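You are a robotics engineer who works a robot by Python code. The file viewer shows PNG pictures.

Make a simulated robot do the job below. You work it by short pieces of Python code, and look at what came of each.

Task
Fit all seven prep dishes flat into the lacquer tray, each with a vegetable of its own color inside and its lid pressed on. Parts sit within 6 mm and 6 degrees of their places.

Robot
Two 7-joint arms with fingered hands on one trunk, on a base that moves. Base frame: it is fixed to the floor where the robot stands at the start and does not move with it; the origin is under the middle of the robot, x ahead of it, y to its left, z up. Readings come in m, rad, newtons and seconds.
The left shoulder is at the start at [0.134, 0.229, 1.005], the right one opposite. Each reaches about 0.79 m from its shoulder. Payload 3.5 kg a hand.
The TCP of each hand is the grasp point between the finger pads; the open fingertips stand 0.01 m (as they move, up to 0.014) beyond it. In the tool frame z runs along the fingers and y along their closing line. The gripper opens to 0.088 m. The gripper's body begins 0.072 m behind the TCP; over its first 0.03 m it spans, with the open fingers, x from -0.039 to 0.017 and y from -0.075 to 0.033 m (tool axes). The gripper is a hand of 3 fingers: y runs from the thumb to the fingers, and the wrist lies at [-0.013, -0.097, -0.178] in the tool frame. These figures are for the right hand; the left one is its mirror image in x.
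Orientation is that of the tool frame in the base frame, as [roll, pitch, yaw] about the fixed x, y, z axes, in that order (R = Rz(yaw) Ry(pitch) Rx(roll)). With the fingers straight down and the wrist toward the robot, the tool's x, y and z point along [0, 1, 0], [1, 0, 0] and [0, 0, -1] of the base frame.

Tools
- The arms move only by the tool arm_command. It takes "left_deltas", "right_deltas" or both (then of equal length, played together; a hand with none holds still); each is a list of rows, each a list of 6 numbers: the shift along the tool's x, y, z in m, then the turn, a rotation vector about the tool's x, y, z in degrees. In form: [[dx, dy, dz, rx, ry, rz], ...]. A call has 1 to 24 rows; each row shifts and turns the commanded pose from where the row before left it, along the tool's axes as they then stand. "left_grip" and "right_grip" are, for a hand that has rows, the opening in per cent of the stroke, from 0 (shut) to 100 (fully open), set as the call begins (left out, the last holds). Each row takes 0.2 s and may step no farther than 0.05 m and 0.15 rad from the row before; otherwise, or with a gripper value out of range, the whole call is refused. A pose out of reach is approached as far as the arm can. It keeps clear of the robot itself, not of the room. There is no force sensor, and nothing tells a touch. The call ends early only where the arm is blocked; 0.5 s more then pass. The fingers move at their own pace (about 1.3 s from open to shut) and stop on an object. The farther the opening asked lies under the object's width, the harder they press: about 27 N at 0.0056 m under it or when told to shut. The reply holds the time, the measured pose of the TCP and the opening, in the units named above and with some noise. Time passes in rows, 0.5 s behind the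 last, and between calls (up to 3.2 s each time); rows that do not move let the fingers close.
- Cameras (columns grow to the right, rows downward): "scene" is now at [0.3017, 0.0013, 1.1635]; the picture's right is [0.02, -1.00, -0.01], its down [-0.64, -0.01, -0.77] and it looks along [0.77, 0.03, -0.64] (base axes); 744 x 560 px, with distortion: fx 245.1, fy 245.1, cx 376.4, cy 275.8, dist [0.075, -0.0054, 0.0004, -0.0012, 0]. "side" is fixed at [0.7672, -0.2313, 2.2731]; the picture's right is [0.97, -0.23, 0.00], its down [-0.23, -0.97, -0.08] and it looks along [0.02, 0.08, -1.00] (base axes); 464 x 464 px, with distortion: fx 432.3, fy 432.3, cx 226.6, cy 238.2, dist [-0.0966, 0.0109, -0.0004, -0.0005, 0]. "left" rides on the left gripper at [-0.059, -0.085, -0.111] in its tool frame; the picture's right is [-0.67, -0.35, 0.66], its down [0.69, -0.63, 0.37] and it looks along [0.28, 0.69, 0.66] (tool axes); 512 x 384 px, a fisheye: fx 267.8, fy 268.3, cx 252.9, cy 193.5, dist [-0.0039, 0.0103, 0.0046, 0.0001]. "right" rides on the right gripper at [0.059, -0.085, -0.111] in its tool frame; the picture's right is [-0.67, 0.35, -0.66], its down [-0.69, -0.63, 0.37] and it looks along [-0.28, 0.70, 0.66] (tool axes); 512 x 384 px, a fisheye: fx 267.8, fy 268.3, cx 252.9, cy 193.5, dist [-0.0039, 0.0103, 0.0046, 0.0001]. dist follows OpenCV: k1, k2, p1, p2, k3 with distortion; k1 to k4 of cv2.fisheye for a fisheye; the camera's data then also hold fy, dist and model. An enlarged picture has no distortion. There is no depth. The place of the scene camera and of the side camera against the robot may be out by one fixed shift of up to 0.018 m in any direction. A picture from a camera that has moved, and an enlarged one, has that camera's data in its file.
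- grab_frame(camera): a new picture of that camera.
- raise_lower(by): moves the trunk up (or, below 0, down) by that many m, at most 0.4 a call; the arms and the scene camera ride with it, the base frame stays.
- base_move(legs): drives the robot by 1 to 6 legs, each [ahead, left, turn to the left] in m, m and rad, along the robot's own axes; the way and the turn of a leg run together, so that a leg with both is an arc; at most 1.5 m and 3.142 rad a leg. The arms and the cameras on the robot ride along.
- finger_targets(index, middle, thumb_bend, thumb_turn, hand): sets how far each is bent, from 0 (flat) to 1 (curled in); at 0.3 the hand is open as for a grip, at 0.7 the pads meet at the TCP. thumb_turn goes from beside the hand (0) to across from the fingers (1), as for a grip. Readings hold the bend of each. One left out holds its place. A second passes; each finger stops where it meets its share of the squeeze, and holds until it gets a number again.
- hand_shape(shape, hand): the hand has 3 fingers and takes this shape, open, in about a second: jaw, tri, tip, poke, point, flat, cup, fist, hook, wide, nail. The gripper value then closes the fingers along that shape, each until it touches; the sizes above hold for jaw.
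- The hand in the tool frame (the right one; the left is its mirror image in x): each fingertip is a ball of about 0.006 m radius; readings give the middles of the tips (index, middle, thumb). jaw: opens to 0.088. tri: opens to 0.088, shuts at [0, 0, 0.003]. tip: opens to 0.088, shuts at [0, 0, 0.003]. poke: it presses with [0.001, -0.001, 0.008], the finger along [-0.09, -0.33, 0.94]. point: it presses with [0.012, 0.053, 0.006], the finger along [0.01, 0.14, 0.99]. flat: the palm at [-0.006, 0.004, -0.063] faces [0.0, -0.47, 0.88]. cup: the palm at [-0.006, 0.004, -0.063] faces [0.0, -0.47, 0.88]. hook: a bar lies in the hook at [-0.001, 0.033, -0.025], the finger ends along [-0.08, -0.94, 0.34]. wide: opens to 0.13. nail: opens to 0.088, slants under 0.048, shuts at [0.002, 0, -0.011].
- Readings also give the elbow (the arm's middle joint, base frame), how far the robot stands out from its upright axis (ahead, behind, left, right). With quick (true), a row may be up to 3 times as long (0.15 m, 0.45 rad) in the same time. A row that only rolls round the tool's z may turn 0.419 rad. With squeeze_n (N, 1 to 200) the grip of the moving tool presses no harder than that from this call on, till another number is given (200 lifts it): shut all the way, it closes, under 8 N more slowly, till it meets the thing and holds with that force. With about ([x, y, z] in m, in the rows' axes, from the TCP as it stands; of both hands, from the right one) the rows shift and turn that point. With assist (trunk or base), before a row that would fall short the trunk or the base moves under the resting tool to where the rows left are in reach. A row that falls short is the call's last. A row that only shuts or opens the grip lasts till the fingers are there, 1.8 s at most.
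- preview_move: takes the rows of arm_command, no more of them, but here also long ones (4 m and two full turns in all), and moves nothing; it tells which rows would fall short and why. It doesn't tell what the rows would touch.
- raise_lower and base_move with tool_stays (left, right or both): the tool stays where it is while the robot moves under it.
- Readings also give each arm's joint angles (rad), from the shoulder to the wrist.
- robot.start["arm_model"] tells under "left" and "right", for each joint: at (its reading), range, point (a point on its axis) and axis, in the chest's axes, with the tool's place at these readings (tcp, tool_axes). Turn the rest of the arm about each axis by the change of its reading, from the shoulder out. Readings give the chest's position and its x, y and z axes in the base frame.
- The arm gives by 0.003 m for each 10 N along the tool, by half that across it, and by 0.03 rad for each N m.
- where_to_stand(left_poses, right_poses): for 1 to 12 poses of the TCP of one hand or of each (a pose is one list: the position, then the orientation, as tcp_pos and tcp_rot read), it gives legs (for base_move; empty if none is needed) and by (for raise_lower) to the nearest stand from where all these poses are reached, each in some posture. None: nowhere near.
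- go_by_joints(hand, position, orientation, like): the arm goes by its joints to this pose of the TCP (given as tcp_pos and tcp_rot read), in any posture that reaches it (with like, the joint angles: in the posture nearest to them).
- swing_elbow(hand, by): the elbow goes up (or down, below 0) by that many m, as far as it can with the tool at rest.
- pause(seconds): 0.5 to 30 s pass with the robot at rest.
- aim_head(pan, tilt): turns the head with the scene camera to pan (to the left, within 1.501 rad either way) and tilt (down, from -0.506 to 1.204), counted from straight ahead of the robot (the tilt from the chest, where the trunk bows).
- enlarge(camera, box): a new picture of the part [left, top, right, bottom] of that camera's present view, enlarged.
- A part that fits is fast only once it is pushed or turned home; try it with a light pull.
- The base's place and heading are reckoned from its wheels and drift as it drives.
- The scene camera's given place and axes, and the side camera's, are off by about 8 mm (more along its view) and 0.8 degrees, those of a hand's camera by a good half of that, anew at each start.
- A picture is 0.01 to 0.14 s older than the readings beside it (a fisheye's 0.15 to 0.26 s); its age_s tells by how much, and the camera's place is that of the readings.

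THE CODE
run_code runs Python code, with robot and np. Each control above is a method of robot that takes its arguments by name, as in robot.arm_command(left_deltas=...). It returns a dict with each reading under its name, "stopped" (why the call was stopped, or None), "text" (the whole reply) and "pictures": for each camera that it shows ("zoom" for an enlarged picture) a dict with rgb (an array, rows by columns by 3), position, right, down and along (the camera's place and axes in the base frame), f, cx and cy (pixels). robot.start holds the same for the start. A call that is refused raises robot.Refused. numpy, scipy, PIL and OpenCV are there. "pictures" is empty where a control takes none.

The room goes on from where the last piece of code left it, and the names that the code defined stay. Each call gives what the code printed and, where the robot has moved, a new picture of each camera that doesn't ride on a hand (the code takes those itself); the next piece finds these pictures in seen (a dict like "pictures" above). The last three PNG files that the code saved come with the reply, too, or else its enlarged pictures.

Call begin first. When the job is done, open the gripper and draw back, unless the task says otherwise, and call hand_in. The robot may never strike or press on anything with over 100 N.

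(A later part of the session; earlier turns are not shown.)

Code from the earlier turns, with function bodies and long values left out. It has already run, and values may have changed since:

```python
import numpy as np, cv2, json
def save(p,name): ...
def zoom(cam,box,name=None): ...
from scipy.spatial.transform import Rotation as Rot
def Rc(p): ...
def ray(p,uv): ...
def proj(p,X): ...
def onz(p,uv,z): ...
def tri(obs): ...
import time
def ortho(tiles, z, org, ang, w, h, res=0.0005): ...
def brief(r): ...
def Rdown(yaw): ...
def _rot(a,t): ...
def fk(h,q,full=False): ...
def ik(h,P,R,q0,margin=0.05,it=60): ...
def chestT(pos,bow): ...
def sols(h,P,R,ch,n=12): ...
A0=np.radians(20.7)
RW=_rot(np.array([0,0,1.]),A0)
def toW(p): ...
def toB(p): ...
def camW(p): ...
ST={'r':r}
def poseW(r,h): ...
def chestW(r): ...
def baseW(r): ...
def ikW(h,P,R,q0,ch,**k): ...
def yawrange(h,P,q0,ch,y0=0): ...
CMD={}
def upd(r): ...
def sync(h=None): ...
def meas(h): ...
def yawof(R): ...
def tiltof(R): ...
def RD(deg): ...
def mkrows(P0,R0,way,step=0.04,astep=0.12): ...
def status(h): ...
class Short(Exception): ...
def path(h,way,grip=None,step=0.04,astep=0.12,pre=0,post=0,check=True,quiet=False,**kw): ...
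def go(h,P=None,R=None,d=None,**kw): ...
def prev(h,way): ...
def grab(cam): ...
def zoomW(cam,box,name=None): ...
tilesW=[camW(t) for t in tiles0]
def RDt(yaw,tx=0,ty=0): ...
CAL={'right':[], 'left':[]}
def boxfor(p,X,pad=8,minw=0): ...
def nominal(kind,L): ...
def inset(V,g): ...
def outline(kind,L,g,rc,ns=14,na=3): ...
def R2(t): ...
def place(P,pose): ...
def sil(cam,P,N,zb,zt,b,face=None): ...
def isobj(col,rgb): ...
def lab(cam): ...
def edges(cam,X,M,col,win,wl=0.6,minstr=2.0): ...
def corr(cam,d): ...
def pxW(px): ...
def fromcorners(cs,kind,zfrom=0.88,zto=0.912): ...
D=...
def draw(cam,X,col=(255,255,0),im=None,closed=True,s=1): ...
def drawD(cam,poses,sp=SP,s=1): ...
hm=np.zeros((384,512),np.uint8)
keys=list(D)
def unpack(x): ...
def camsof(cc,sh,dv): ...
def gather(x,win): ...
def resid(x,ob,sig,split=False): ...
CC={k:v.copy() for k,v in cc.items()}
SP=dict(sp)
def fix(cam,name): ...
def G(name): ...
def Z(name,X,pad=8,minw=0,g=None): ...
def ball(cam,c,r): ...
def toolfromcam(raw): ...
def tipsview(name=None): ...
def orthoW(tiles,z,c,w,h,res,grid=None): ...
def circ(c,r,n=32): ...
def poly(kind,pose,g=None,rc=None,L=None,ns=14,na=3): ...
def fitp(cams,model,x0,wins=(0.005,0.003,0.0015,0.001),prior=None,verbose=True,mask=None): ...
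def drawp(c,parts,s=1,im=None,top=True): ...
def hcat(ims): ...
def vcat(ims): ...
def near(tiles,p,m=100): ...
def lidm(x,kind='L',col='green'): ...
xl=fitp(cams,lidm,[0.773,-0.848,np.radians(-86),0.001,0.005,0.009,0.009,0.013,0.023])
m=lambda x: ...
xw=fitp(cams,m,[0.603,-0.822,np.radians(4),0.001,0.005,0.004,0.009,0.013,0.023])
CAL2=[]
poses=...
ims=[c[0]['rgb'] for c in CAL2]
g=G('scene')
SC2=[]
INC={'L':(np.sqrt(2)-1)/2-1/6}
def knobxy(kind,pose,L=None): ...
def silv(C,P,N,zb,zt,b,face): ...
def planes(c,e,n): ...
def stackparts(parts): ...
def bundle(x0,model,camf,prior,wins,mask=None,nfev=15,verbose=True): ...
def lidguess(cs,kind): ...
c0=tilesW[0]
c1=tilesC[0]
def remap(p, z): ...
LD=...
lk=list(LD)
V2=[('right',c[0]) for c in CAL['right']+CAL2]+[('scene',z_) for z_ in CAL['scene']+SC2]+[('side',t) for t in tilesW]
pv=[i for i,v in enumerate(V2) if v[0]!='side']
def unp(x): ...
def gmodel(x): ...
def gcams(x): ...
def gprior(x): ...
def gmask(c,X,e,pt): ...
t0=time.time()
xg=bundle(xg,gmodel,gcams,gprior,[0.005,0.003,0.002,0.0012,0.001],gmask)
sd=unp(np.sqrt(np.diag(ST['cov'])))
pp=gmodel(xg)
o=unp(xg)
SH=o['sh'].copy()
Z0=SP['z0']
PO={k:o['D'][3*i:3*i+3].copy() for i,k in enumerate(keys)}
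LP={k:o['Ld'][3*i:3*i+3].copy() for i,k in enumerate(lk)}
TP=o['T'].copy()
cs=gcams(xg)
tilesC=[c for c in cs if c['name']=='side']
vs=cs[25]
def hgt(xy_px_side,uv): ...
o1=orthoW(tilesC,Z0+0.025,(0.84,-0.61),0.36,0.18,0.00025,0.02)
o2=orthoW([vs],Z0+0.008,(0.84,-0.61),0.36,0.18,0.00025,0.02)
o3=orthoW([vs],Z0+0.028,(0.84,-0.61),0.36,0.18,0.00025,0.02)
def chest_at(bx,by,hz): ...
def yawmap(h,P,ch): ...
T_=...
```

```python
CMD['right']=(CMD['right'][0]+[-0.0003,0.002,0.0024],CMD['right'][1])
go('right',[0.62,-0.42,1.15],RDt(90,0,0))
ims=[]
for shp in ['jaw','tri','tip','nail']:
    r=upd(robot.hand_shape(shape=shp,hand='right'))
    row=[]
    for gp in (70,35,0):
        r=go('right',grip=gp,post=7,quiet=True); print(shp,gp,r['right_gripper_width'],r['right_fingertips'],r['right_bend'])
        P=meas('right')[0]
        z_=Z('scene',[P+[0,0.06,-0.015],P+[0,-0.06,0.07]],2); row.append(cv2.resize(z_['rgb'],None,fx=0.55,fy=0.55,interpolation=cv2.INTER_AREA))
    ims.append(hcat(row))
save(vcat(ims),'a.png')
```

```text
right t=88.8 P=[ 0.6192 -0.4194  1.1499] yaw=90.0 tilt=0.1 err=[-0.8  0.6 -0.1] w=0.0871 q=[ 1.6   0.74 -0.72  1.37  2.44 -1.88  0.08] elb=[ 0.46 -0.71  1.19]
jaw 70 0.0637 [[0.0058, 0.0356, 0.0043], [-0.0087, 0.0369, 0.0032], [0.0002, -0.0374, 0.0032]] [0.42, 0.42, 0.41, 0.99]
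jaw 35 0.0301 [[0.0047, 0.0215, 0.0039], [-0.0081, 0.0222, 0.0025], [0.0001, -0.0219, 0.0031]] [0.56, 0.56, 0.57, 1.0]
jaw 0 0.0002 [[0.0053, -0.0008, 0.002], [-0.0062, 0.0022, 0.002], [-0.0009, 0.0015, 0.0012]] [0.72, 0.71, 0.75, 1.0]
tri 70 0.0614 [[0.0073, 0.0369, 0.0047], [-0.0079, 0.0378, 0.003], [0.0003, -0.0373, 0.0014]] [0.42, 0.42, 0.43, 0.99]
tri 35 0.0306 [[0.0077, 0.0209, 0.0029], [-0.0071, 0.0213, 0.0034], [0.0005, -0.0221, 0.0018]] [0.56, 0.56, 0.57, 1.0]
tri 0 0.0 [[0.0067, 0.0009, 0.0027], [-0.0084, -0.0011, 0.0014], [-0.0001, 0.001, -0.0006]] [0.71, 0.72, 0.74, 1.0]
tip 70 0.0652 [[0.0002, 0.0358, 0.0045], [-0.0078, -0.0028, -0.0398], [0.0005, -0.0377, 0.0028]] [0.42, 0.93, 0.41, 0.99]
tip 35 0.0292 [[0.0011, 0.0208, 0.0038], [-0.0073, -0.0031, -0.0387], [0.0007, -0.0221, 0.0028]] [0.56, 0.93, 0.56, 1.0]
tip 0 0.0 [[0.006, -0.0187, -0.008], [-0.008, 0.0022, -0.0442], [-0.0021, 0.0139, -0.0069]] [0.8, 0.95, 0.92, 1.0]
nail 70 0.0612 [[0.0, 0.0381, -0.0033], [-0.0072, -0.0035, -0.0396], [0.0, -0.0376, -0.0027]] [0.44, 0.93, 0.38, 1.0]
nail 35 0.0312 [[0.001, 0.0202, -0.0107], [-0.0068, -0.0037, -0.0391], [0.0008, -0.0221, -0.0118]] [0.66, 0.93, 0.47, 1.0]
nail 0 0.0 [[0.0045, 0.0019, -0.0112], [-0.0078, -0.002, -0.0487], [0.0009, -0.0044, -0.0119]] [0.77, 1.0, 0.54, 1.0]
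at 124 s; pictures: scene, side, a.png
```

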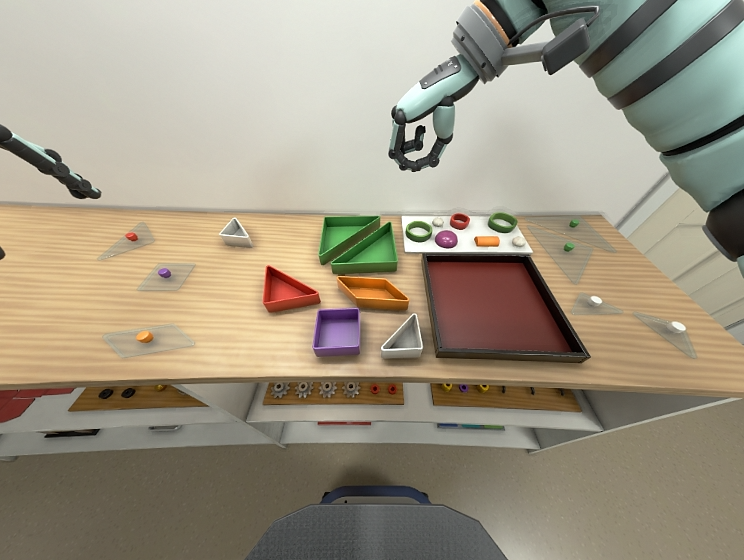

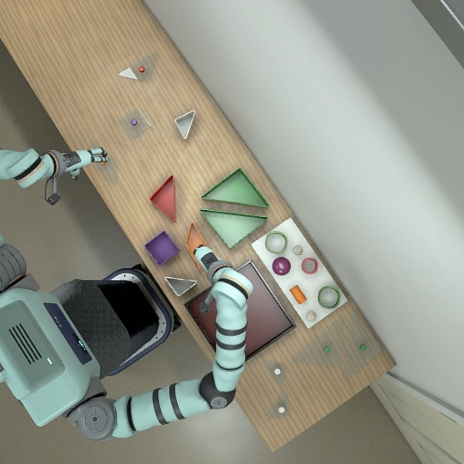

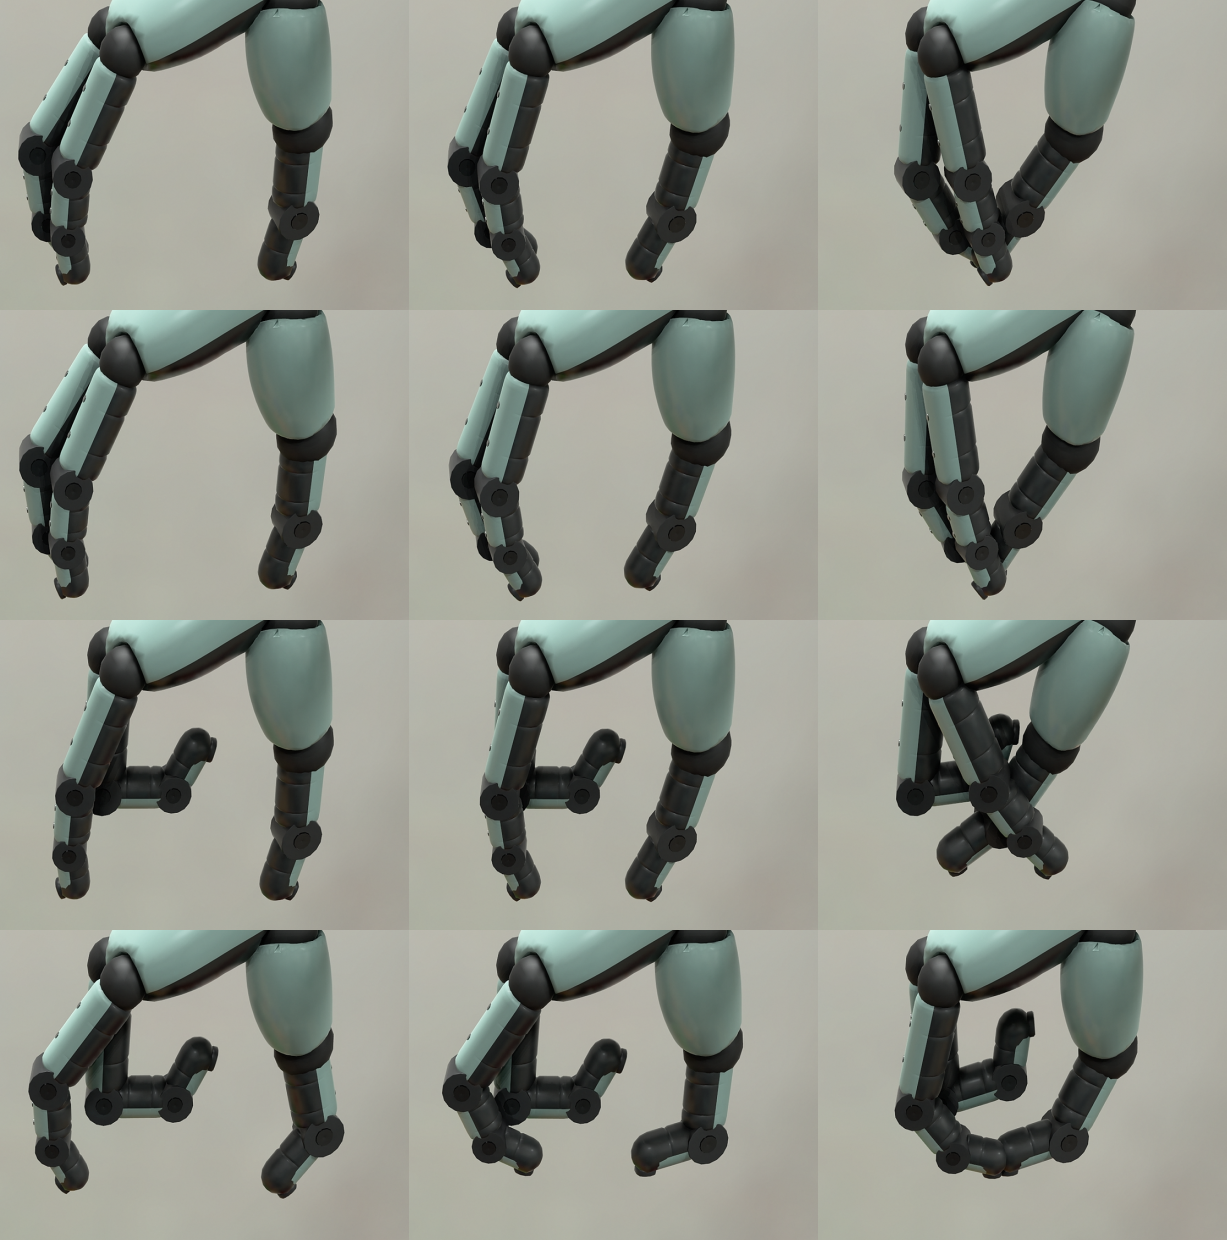

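```python
upd(robot.hand_shape(shape='jaw',hand='right'))
go('right',[0.55,-0.68,1.13],0,grip=60)
go('left',[0.48,-0.02,1.22],0)
OD={'R':np.eye(3),'t':np.zeros(3)}
def toWv(v): return OD['R']@RW.T@np.array(v,float)
def toW(p): return toWv(p)+OD['t']
def camW(p):
    q=dict(p); q['position']=toW(p['position'])
    for k in ['right','down','along']: q[k]=toWv(p[k])
    return q
def poseW(r,h): return toW(r[h+'_tcp_pos']), OD['R']@RW.T@Rot.from_euler('xyz',r[h+'_tcp_rot']).as_matrix()
def chestW(r): return toW(r['chest position']), OD['R']@RW.T@np.array(r['chest axes']).T
def baseW(r=None):
    x,y,t=(r or ST['r'])['robot x, y, heading']; return np.r_[toW([x,y,0])[:2],t-A0+np.arctan2(OD['R'][1,0],OD['R'][0,0])]
def Rz(t): return _rot(np.array([0,0,1.]),t)
def fix(cam,name):
    q=corr(cam,CC[name]); q['name']=name; q['raw']={k:cam[k] for k in ['position','right','down','along']}
    if name=='scene': q['position']=q['position']+SH
    return q
def toolof(c): return toolfromcam(c['raw'])
def capsules(P,R):
    t=np.array(ST['r']['right_fingertips']); C=[]
    for f in t[:2]:
        C+=[(f,f+[0,0.007,-0.03],0.009),(f+[0,0.007,-0.03],np.array([f[0],0.018,-0.075]),0.011)]
    f=t[2]; k=f+[0,-0.011,-0.016]
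    C+=[(f,k,0.0105),(k,np.array([0,-0.04,-0.048]),0.011),(np.array([0,-0.04,-0.05]),np.array([-0.002,-0.038,-0.085]),0.017),(np.array([-0.005,0.012,-0.08]),np.array([-0.01,-0.05,-0.115]),0.024)]
    C2=[(np.array([0.059,-0.085,-0.115]),np.array([0.059,-0.095,-0.125]),0.026),(np.array([0.05,-0.09,-0.12]),np.array([-0.01,-0.07,-0.14]),0.015),(np.array([-0.01,-0.06,-0.13]),np.array([-0.013,-0.097,-0.178]),0.055)]
    w=lambda L:[(P+R@a,P+R@b,r) for a,b,r in L]
    return w(C),w(C2)+[(P+R@np.array([-0.013,-0.097,-0.178]),toW(ST['r']['right_elbow']),0.06)]
def hidden(c,X,caps):
    o=c['position']; d=X-o; L=np.linalg.norm(d,axis=1); d=d/L[:,None]; hid=np.zeros(len(X),bool)
    for a,b,r in caps:
        n=max(2,int(np.linalg.norm(b-a)/(0.5*r))+1)
        S=a+np.linspace(0,1,n)[:,None]*(b-a)-o
        t=np.clip(d@S.T,0,L[:,None]); dist2=(S*S).sum(1)[None]-2*t*(d@S.T)+t*t
        hid|=(dist2<r*r).any(1)
    return hid
def tag(c):
    P,R=toolof(c) if c['name']=='right' else meas('right')
    a,b=capsules(P,R); c['caps']=a if c['name']=='right' else a+b
    return c
def G(name): return tag(fix(grab(name),name))
def Z(name,X,pad=8,minw=0,g=None):
    g=g or G(name); X=np.array(X,float)
    return tag(fix(zoomW(name,boxfor(g,X,pad,minw)),name))
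def cmask(c,X,e,pt):
    m=~hidden(c,X,c.get('caps',[]))
    if 'keep' in pt: m&=pt['keep'](c,X)
    return m
PZ=0.0035; KT=0.0205; KR=0.0092; TL=0.258; TH=0.026; LIDON={}; ZB={k:Z0 for k in PO}
def dishparts(k,p=None,zb=None,lid=None):
    p=PO[k] if p is None else p; zb=ZB[k] if zb is None else zb; lid=(k in LIDON) if lid is None else lid
    P,N=poly(D[k][0],p,ns=14,na=2)
    if not lid: return [dict(P=P,N=N,zb=zb,zt=zb+SP['H'],col=D[k][1])]
    Pk,Nk=circ(knobxy(D[k][0],p),KR,16)
    return [dict(P=P,N=N,zb=zb,zt=zb+SP['H'],col=D[k][1]),dict(P=Pk,N=Nk,zb=zb+SP['H']+0.010,zt=zb+SP['H']+KT-PZ+0.002,b=0.0015,col=None,only='top',w=0.5)]
def lidparts(k,p=None,zb=None):
    p=LP[k] if p is None else p; zb=Z0 if zb is None else zb
    P,N=poly(LD[k][0],p,ns=14,na=2); Pk,Nk=circ(knobxy(LD[k][0],p),KR,24)
    return [dict(P=P,N=N,zb=zb+PZ-0.002,zt=zb+PZ,wl=0.3,minstr=1.0,w=0.7),dict(P=Pk,N=Nk,zb=zb+0.011,zt=zb+KT,b=0.0015,col=LD[k][1],only='top')]
def trayparts(p=None):
    P,N=poly('T',TP if p is None else p,0,0.001,TL,30,0); return [dict(P=P,N=N,zb=Z0,zt=Z0+TH,b=0.001,wl=1.0,minstr=6)]
FREE_L=set(LP); STATIC_D=set(PO)
def world():
    ps=trayparts()
    for k in STATIC_D: ps+=dishparts(k)
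    for k in FREE_L: ps+=lidparts(k)
    return ps
def moved(c,x,ctr):
    R=Rot.from_rotvec([x[4],x[5],x[2]]).as_matrix(); q=dict(c); q['position']=R@(c['position']-ctr)+ctr+[x[0],x[1],x[3]]
    for k in ['right','down','along']: q[k]=R@c[k]
    return q
def register(apply=True,name='scene',wins=(0.008,0.004,0.002,0.0012),show=None):
    g=G(name); lab(g); cams=[g]; ps=world(); b=baseW(); ctr=np.r_[0.68,b[1]-0.1,Z0]
    if name=='scene':
        for yy in (0.25,0,-0.25):
            y=np.clip(b[1]+yy,-0.85,0.2)
            try: z=Z('scene',[[0.48,y+0.14,Z0],[0.48,y-0.14,Z0],[0.9,y+0.14,Z0+0.04],[0.9,y-0.14,Z0+0.04]],0,60,g); lab(z); cams.append(z)
            except Exception as e: pass
    x=bundle(np.zeros(6),lambda x:ps,lambda x:[moved(c,x,ctr) for c in cams],lambda x:x/np.array([0.02,0.02,0.03,0.001,0.001,0.001]),wins,cmask,verbose=False)
    print('register',name,'d(mm,mrad)=',(x*1000).round(1),'n=%d med=%.2f'%ST['fitq'])
    if show: save(hcat([drawp(moved(c,x,ctr),ps) for c in cams[:3]]),show)
    if apply:
        R=Rz(x[2]); t=ctr-R@ctr+[x[0],x[1],0]
        OD['R']=R@OD['R']; OD['t']=R@OD['t']+t
        for h in CMD: CMD[h]=(R@CMD[h][0]+t,R@CMD[h][1])
    return x
def drive(x,y,reg=True):
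    b=baseW(); d=R2(-b[2])@(np.array([x,y])-b[:2])
    legs=[[float(d[0]),float(d[1]),0.]]
    if abs(b[2])>0.03: legs.append([0,0,float(-b[2])])
    r=upd(robot.base_move(legs=legs)); upd(robot.pause(seconds=0.5)); b2=baseW(); R=Rz(b2[2]-b[2])
    for h in CMD: CMD[h]=(R@(CMD[h][0]-np.r_[b[:2],0])+np.r_[b2[:2],0],R@CMD[h][1])
    if reg: register()
    print('base',baseW())
def trunk(by):
    r=upd(robot.raise_lower(by=by)); upd(robot.pause(seconds=0.5)); sync(); print('chest',chestW(ST['r'])[0])
register(False)
drive(0.145,-0.29,False); register(show='a.png'); print(baseW())
trunk(-0.09)
upd(robot.aim_head(pan=-0.15,tilt=0.5)); upd(robot.pause(seconds=0.5))
register(False,show='b.png'); status('right'); print(ST['r']['stands out'])
```

```text
right t=129.0 P=[ 0.55   -0.6804  1.1302] yaw=0.1 tilt=0.2 err=[-0.  -0.4  0.2] w=0.0567 q=[ 1.32  1.73 -0.72  2.17  1.99 -1.61  1.36] elb=[ 0.25 -0.89  1.24]
left t=132.1 P=[ 0.4796 -0.0187  1.2202] yaw=0.2 tilt=0.0 err=[-0.4  1.3  0.2] w=0.0877 q=[ 0.98  2.13 -0.26  2.06 -1.63  1.54 -3.01] elb=[0.14 0.13 1.31]
register scene d(mm,mrad)= [-0.1  0.1  0.1  0.  -0.6 -0.1] n=1692 med=0.28
base [ 0.144  -0.291   0.0077]
register scene d(mm,mrad)= [ 0.3  0.5 -0.5  0.1 -0.6 -0. ] n=1719 med=0.30
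[ 0.1444 -0.2902  0.0072]
chest [ 0.1974 -0.2894  1.0549]
register scene d(mm,mrad)= [-0.3  0.2  0.3 -0.1 -0.7 -0.3] n=1673 med=0.23
right t=138.2 P=[ 0.5944 -0.5951  1.0408] yaw=-0.0 tilt=0.3 err=[-0.6  0.8  0.5] w=0.0567 q=[ 1.22  1.9  -0.45  2.26  2.1  -1.57  1.36] elb=[ 0.3  -0.81  1.16]
[0.506, 0.249, 0.571, 0.591]
at 138 s; pictures: scene, side
```

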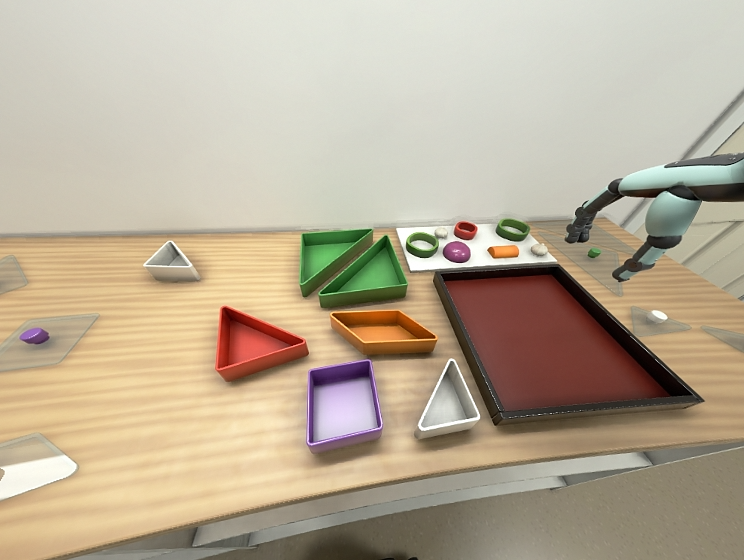

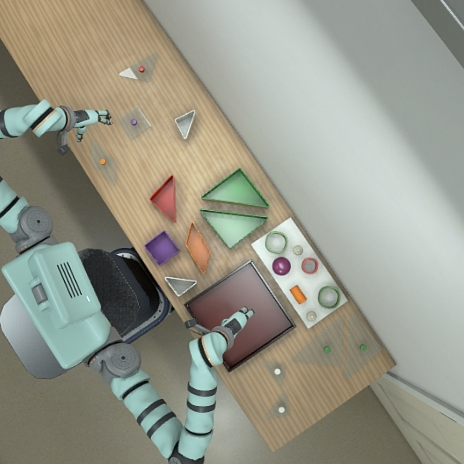

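```python
H_='right'
ZBD=Z0+0.008
VEG={'g1':(0.8345,-0.485),'g2':(0.875,-0.7255),'red':(0.881,-0.607),'onion':(0.804,-0.5565),'carrot':(0.7968,-0.661),'ga1':(0.877,-0.5448),'ga2':(0.7925,-0.7405)}
def look(name='a.png',r=0.05,extra=None,dz=0.0,ctr=None):
    P,R=meas(H_); c=P+[0,0,-0.01+dz] if ctr is None else np.array(ctr)
    X=c+r*np.array([[1,0,0],[-1,0,0],[0,1,0],[0,-1,0],[0,0,0.6],[0,0,-0.6]])
    cams=[Z('right',X,2,64),Z('scene',X,2,64)]
    ims=[drawp(c,extra) if extra else c['rgb'] for c in cams]
    if name: save(hcat(ims),name)
    return cams
def ringp(c,r,zb,zt,col=None):
    P,N=circ(c,r,32); return [dict(P=P,N=N,zb=zb,zt=zt,col=col)]
def tips(): 
    P,R=meas(H_); return np.array(ST['r']['right_fingertips'])@R.T+P
def fine(h=H_,n=1):
    pass
print(prev(H_,[([0.801,-0.485,0.93],0),([0.801,-0.485,0.885],0),([0.801,-0.485,0.95],0),([0.80,-0.27,0.95],-19),([0.80,-0.27,0.88],-19)]))
path(H_,[([0.801,-0.485,0.97],0),([0.801,-0.485,0.912],0)],grip=25)
look(extra=ringp(VEG['g1'],0.035,ZBD,Z0+0.0265),r=0.06,dz=-0.015); print(tips())
```

```text
every row is in reach
right fingertips at the last pose, as now bent (base frame): [[0.876, 0.036, 0.876], [0.875, 0.022, 0.877], [0.811, 0.029, 0.877]]
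right t=141.0 P=[ 0.8019 -0.4873  0.9112] yaw=-0.0 tilt=0.2 err=[ 0.9 -2.3 -0.8] w=0.0211 q=[ 1.38  0.96 -0.75  1.62  1.45 -1.72  1.37] elb=[ 0.51 -0.69  1.01]
[[ 0.8186 -0.4829  0.9091]
 [ 0.8191 -0.4964  0.9075]
 [ 0.7837 -0.4868  0.9083]]
at 141 s; pictures: scene, side, a.png
```

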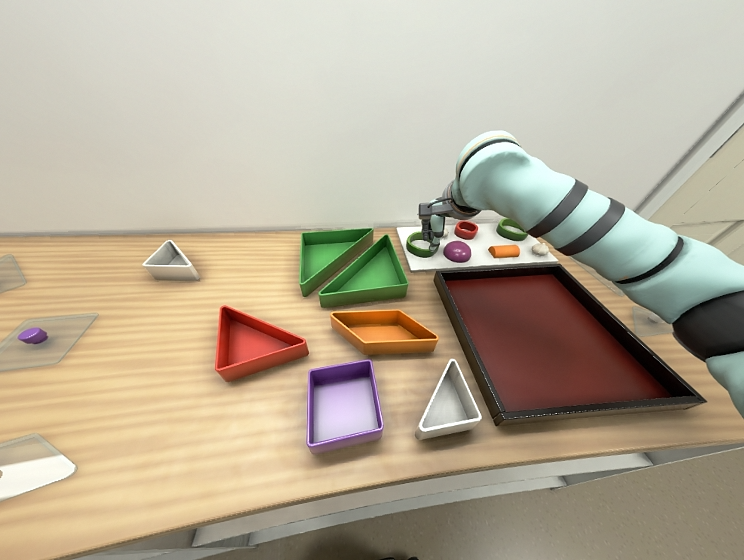

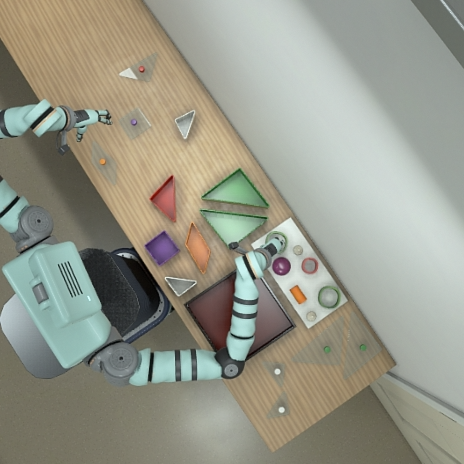

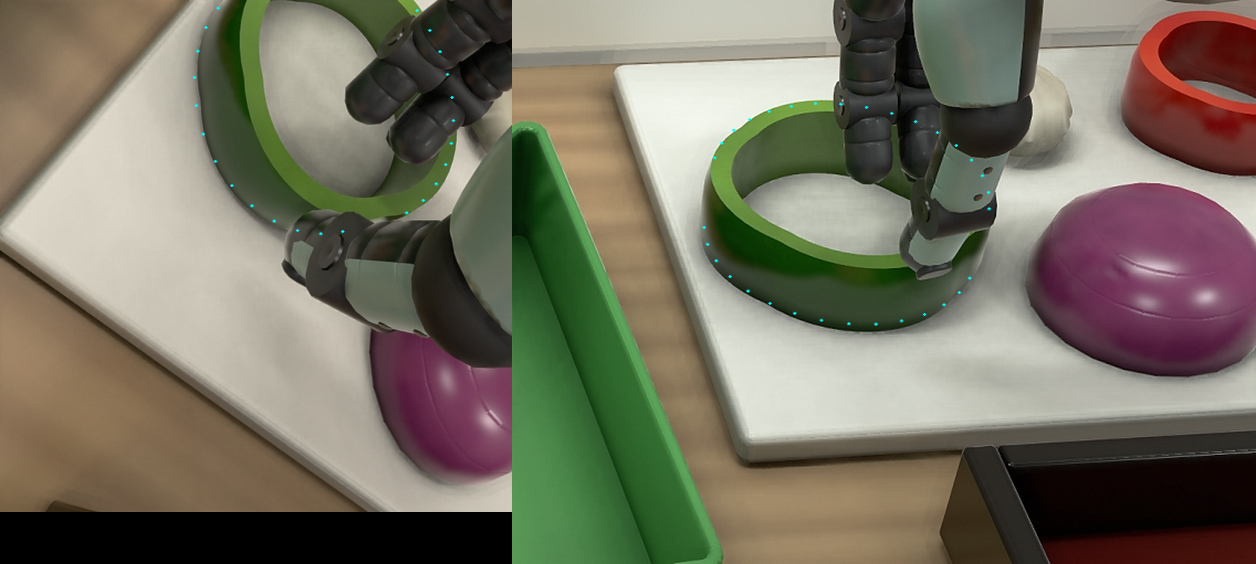

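```python
def est():
    P,R=meas(H_); P2,R2_=toolfromcam(grab(H_))
    return (P+P2)/2, Rot.from_matrix([R,R2_]).mean().as_matrix()
def trim(quiet=True):
    tgt=CMD[H_]; CMD[H_]=est(); d=np.linalg.norm(tgt[0]-CMD[H_][0])
    path(H_,[tgt],quiet=quiet); return d
def grip(g,n=1,**kw):
    r=upd(robot.arm_command(right_deltas=[[0.]*6]*n,right_grip=g,**kw))
    print('grip',g,'w',r['right_gripper_width'],'tips',r['right_fingertips']); return r
r=upd(robot.swing_elbow(hand=H_,by=0.07)); status(H_)
go(H_,[0.801,-0.484,0.905]); trim()
go(H_,[0.801,-0.484,Z0+0.022],step=0.01)
grip(0,3,squeeze_n=10)
look('a.png')
go(H_,d=[0,0,0.02],step=0.008); go(H_,d=[0,0,0.04],step=0.02)
look('b.png',r=0.07)
```

```text
right t=142.1 P=[ 0.8015 -0.4874  0.9113] yaw=-0.0 tilt=0.2 err=[ 0.5 -2.4 -0.7] w=0.0211 q=[ 1.62  1.1  -1.17  1.63  1.52 -1.43  1.39] elb=[ 0.5  -0.7   1.08]
right t=142.6 P=[ 0.801  -0.4856  0.9044] yaw=0.0 tilt=0.2 err=[-0.  -1.6 -0.6] w=0.0211 q=[ 1.61  1.1  -1.17  1.63  1.5  -1.43  1.4 ] elb=[ 0.5  -0.7   1.08]
right t=144.0 P=[ 0.801  -0.483   0.8848] yaw=0.0 tilt=0.2 err=[ 0.   1.  -0.6] w=0.0211 q=[ 1.57  1.08 -1.18  1.63  1.45 -1.4   1.41] elb=[ 0.5  -0.71  1.06]
grip 0 w 0.0035 tips [[0.0058, 0.0075, 0.0032], [-0.0094, 0.0078, 0.0033], [-0.0002, -0.0064, 0.0019]]
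right t=146.7 P=[ 0.8001 -0.4839  0.9041] yaw=0.1 tilt=0.2 err=[-0.9  0.1 -1.3] w=0.0035 q=[ 1.61  1.09 -1.17  1.64  1.5  -1.43  1.41] elb=[ 0.5  -0.7   1.08]
right t=147.4 P=[ 0.7995 -0.4825  0.9452] yaw=0.1 tilt=0.2 err=[-1.5  1.5 -0.2] w=0.0035 q=[ 1.68  1.1  -1.15  1.62  1.6  -1.51  1.4 ] elb=[ 0.5  -0.7   1.09]
at 147 s; pictures: scene, side, a.png, b.png
```

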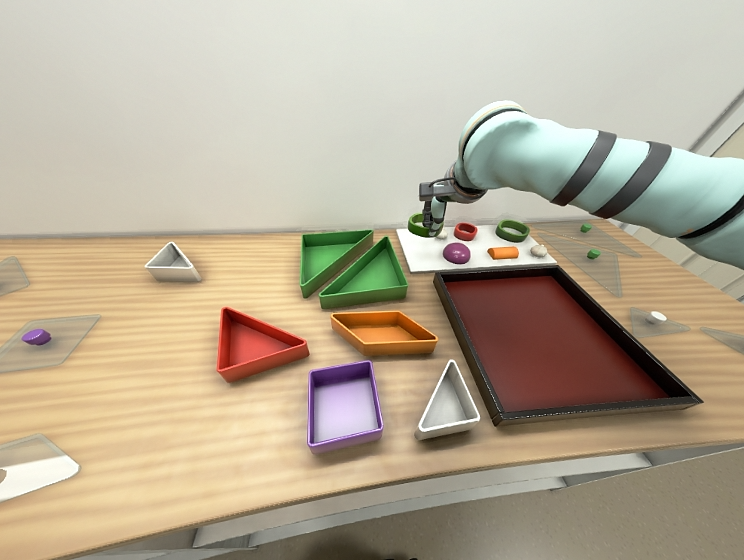

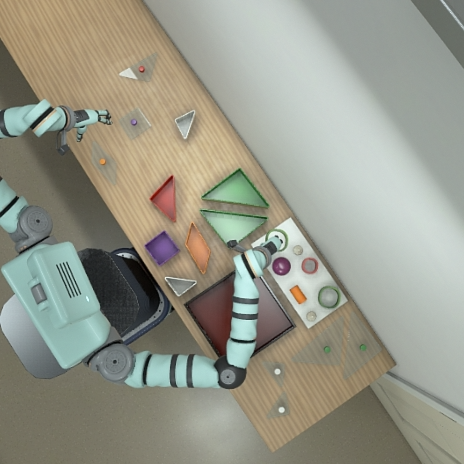

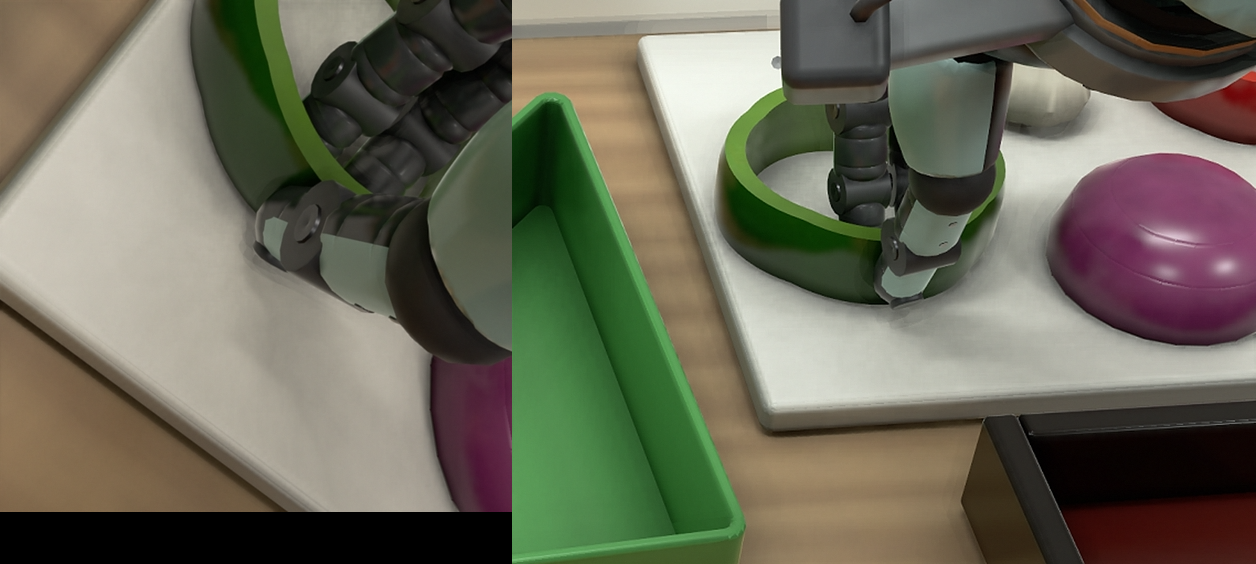

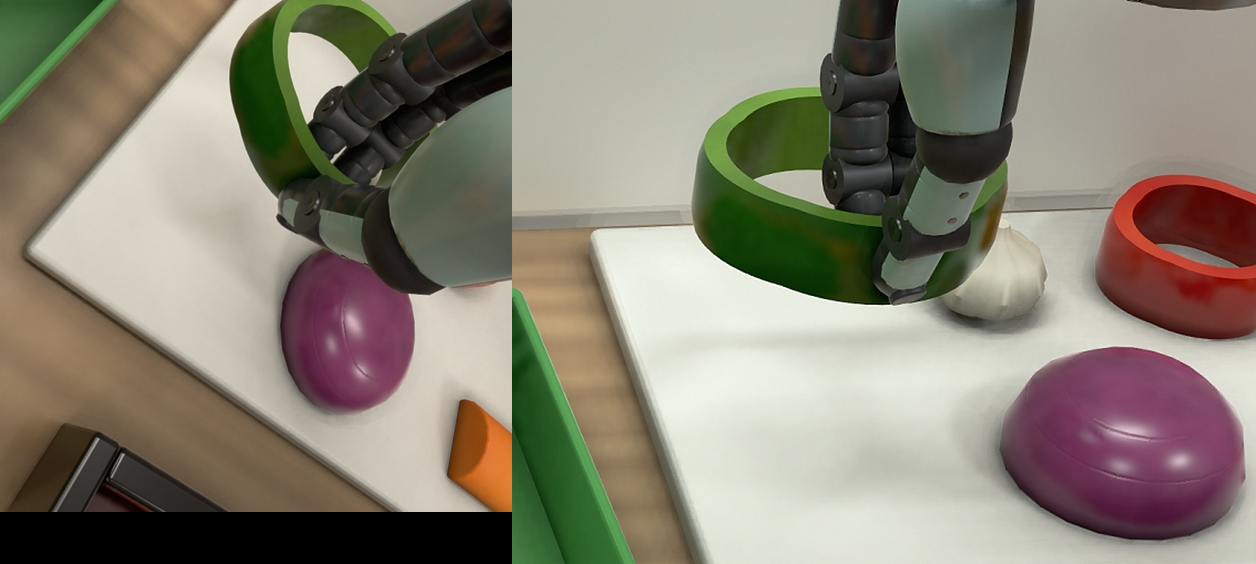

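```python
def dirv(deg): return np.array([np.cos(np.radians(deg)),np.sin(np.radians(deg))])
def inc(k): return knobxy(D[k][0],PO[k])
yaw=-15; t=inc('G1')-0.0335*dirv(yaw)
path(H_,[(np.r_[t,0.945],yaw),(np.r_[t,0.92],yaw)]); trim(False)
look('a.png',r=0.08,extra=dishparts('G1')+ringp(inc('G1'),0.035,0.906,0.9245))
go(H_,np.r_[t,Z0+0.0195],step=0.01)
grip(18,3)
look('b.png',r=0.08)
go(H_,d=[0,0,0.07],step=0.015)
```

```text
right t=149.3 P=[ 0.795  -0.2581  0.9179] yaw=-14.8 tilt=0.2 err=[-0.7  2.7 -2.1] w=0.0034 q=[ 1.92  0.44 -1.35  1.21  1.61 -1.78  2.03] elb=[ 0.56 -0.5   1.1 ]
right t=149.9 P=[ 0.7975 -0.2604  0.9207] yaw=-15.4 tilt=0.1 err=[1.8 0.4 0.7] w=0.0034 q=[ 1.93  0.44 -1.35  1.2   1.61 -1.78  2.03] elb=[ 0.56 -0.5   1.1 ]
right t=151.1 P=[ 0.7957 -0.2612  0.8835] yaw=-15.4 tilt=0.2 err=[ 0.1 -0.4  0.6] w=0.0034 q=[ 1.87  0.42 -1.38  1.21  1.55 -1.74  2.04] elb=[ 0.56 -0.5   1.08]
grip 18 w 0.014 tips [[0.0049, 0.0136, 0.0031], [-0.0088, 0.0144, 0.0031], [-0.0004, -0.0147, 0.0029]]
right t=154.3 P=[ 0.7969 -0.2606  0.9535] yaw=-15.4 tilt=0.2 err=[1.3 0.2 0.6] w=0.0147 q=[ 1.98  0.44 -1.32  1.17  1.68 -1.84  2.01] elb=[ 0.55 -0.5   1.12]
at 154 s; pictures: scene, side, a.png, b.png
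```

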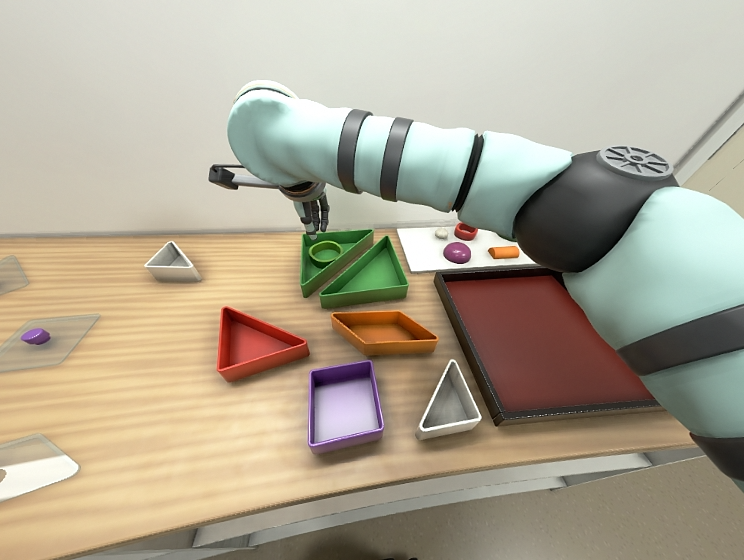

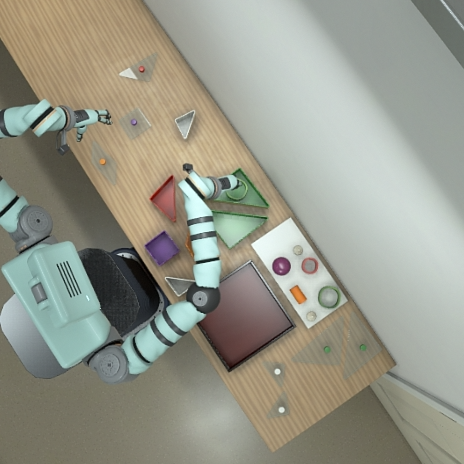

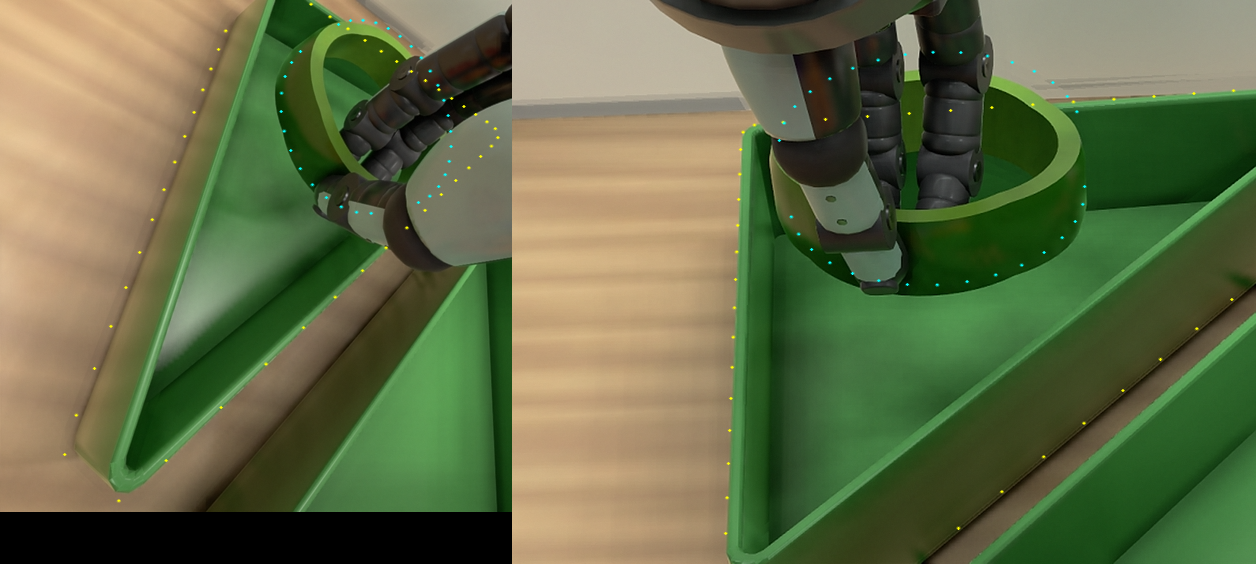

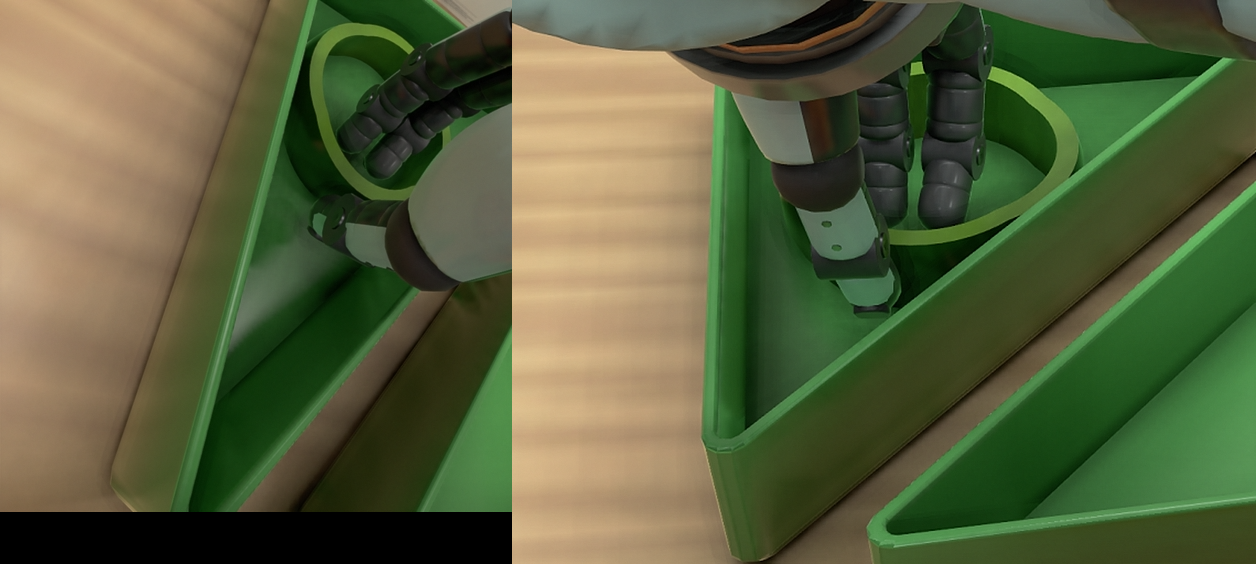

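```python
def pickring(name,rm,top,yaw=0,show='a.png'):
    c=np.array(VEG[name]); t=c-rm*dirv(yaw)+0.001*dirv(yaw+90)
    path(H_,[(np.r_[t,0.955],yaw),(np.r_[t,top+0.017],yaw)],grip=25); trim()
    go(H_,np.r_[t,top-0.0045],step=0.01)
    grip(0,3,squeeze_n=10)
    go(H_,d=[0,0,0.02],step=0.008,quiet=True); go(H_,np.r_[t,0.95],step=0.02)
    look(show,r=0.07)
t=inc('G2')-0.0335*dirv(-55)
print(prev(H_,[([0.8415,-0.7255,0.95],0),([0.8415,-0.7255,0.885],0),([0.8415,-0.7255,0.95],0),(np.r_[t,0.95],-55),(np.r_[t,0.88],-55)]))
pickring('g2',0.0335,Z0+0.0265)
```

```text
every row is in reach
right fingertips at the last pose, as now bent (base frame): [[0.811, -0.067, 0.878], [0.803, -0.078, 0.879], [0.784, -0.055, 0.878]]
right t=157.6 P=[ 0.8387 -0.7266  0.909 ] yaw=-0.1 tilt=0.3 err=[-2.8 -2.1  2.1] w=0.0203 q=[ 1.44  1.3  -1.01  1.12  1.78 -1.18  0.52] elb=[ 0.45 -0.75  1.07]
right t=159.8 P=[ 0.8419 -0.7231  0.8875] yaw=-0.1 tilt=0.3 err=[0.4 1.4 2.1] w=0.0203 q=[ 1.4   1.27 -1.02  1.11  1.74 -1.13  0.51] elb=[ 0.46 -0.75  1.06]
grip 0 w 0.0 tips [[0.0041, 0.0053, 0.004], [-0.0091, 0.0089, 0.0032], [-0.0005, -0.0085, 0.003]]
right t=163.6 P=[ 0.8431 -0.7236  0.9503] yaw=-0.1 tilt=0.2 err=[1.6 0.9 0.3] w=0.0 q=[ 1.52  1.28 -0.98  1.07  1.82 -1.3   0.52] elb=[ 0.46 -0.75  1.08]
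at 164 s; pictures: scene, side, a.png
```

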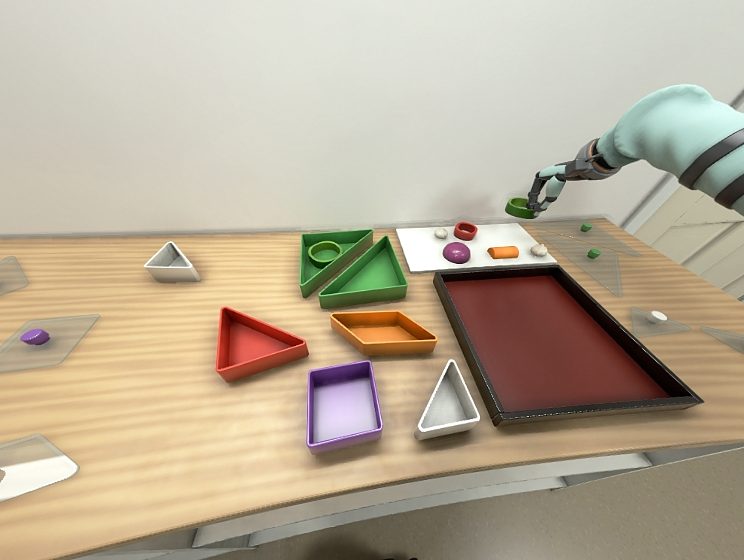

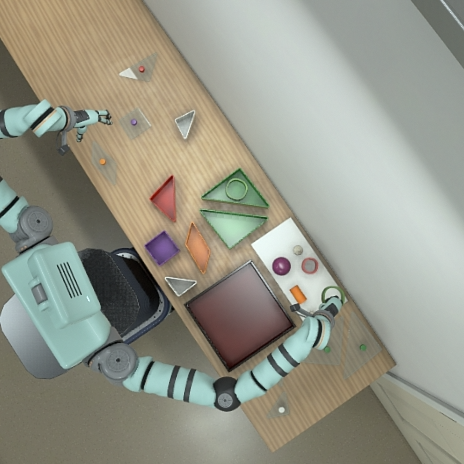

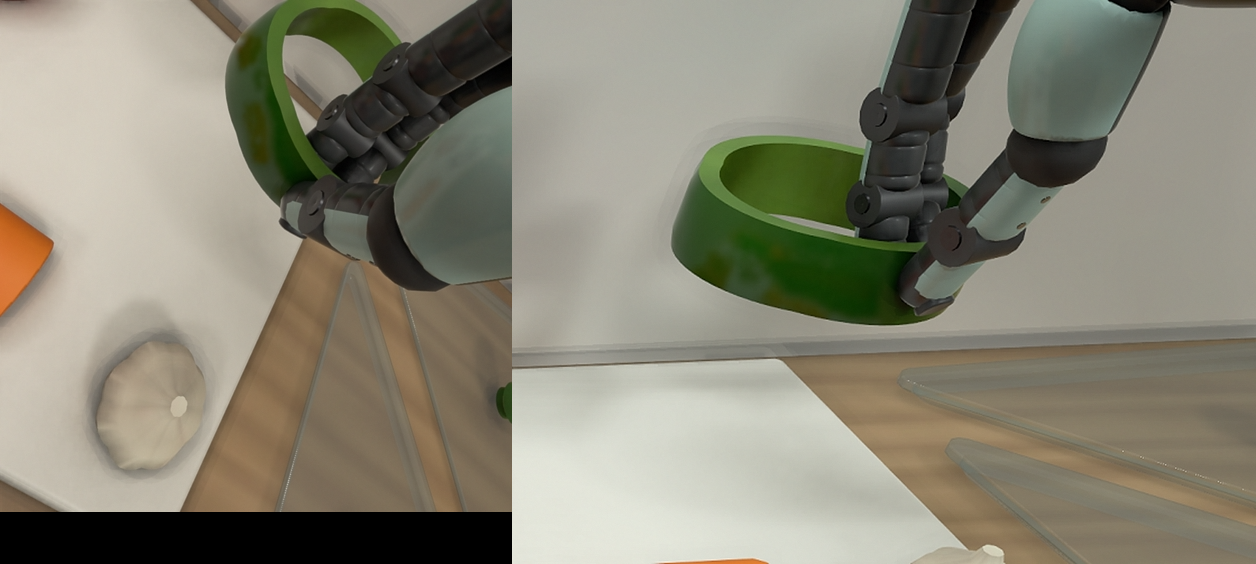

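```python
def fitring(cams,c0,r,h,col):
    m=lambda x:ringp(x[:2],r,x[2],x[2]+h,col)
    for c in cams: lab(c)
    x=bundle(np.array(c0),m,lambda x:cams,lambda x:(x-c0)/0.01,(0.008,0.004,0.002),cmask,verbose=False)
    return x,m(x)
P,R=est(); cams=look(None,r=0.075)
x,pp=fitring(cams,np.r_[P[:2]+0.0335*dirv(0),P[2]-0.015],0.035,0.0185,'green'); off=R.T@(x-P); print(off,ST['fitq'])
save(hcat([drawp(c,pp) for c in cams]),'a.png')
yaw=-55; tp=np.r_[inc('G2'),Z0+0.0045]-RD(yaw)@off
path(H_,[([0.76,-0.5,0.955],-25),(np.r_[tp[:2],0.95],yaw),(np.r_[tp[:2],0.925],yaw)]); trim(False)
look('b.png',r=0.08,extra=dishparts('G2')+ringp(inc('G2'),0.035,0.925-off[2],0.925-off[2]+0.0185))
```

```text
[-0.0001  0.0327  0.0204] (32, np.float64(0.5282394331218299))
right t=166.5 P=[ 0.7261 -0.3381  0.9239] yaw=-55.3 tilt=0.2 err=[ 2.3  2.1 -1.1] w=0.0 q=[ 2.16  0.57 -1.7   1.47  2.19 -2.09  2.96] elb=[ 0.54 -0.52  1.17]
right t=167.6 P=[ 0.7245 -0.3419  0.925 ] yaw=-55.1 tilt=0.1 err=[ 0.7 -1.8  0. ] w=0.0 q=[ 2.17  0.59 -1.71  1.49  2.19 -2.09  2.96] elb=[ 0.54 -0.53  1.17]
at 168 s; pictures: scene, side, a.png, b.png
```

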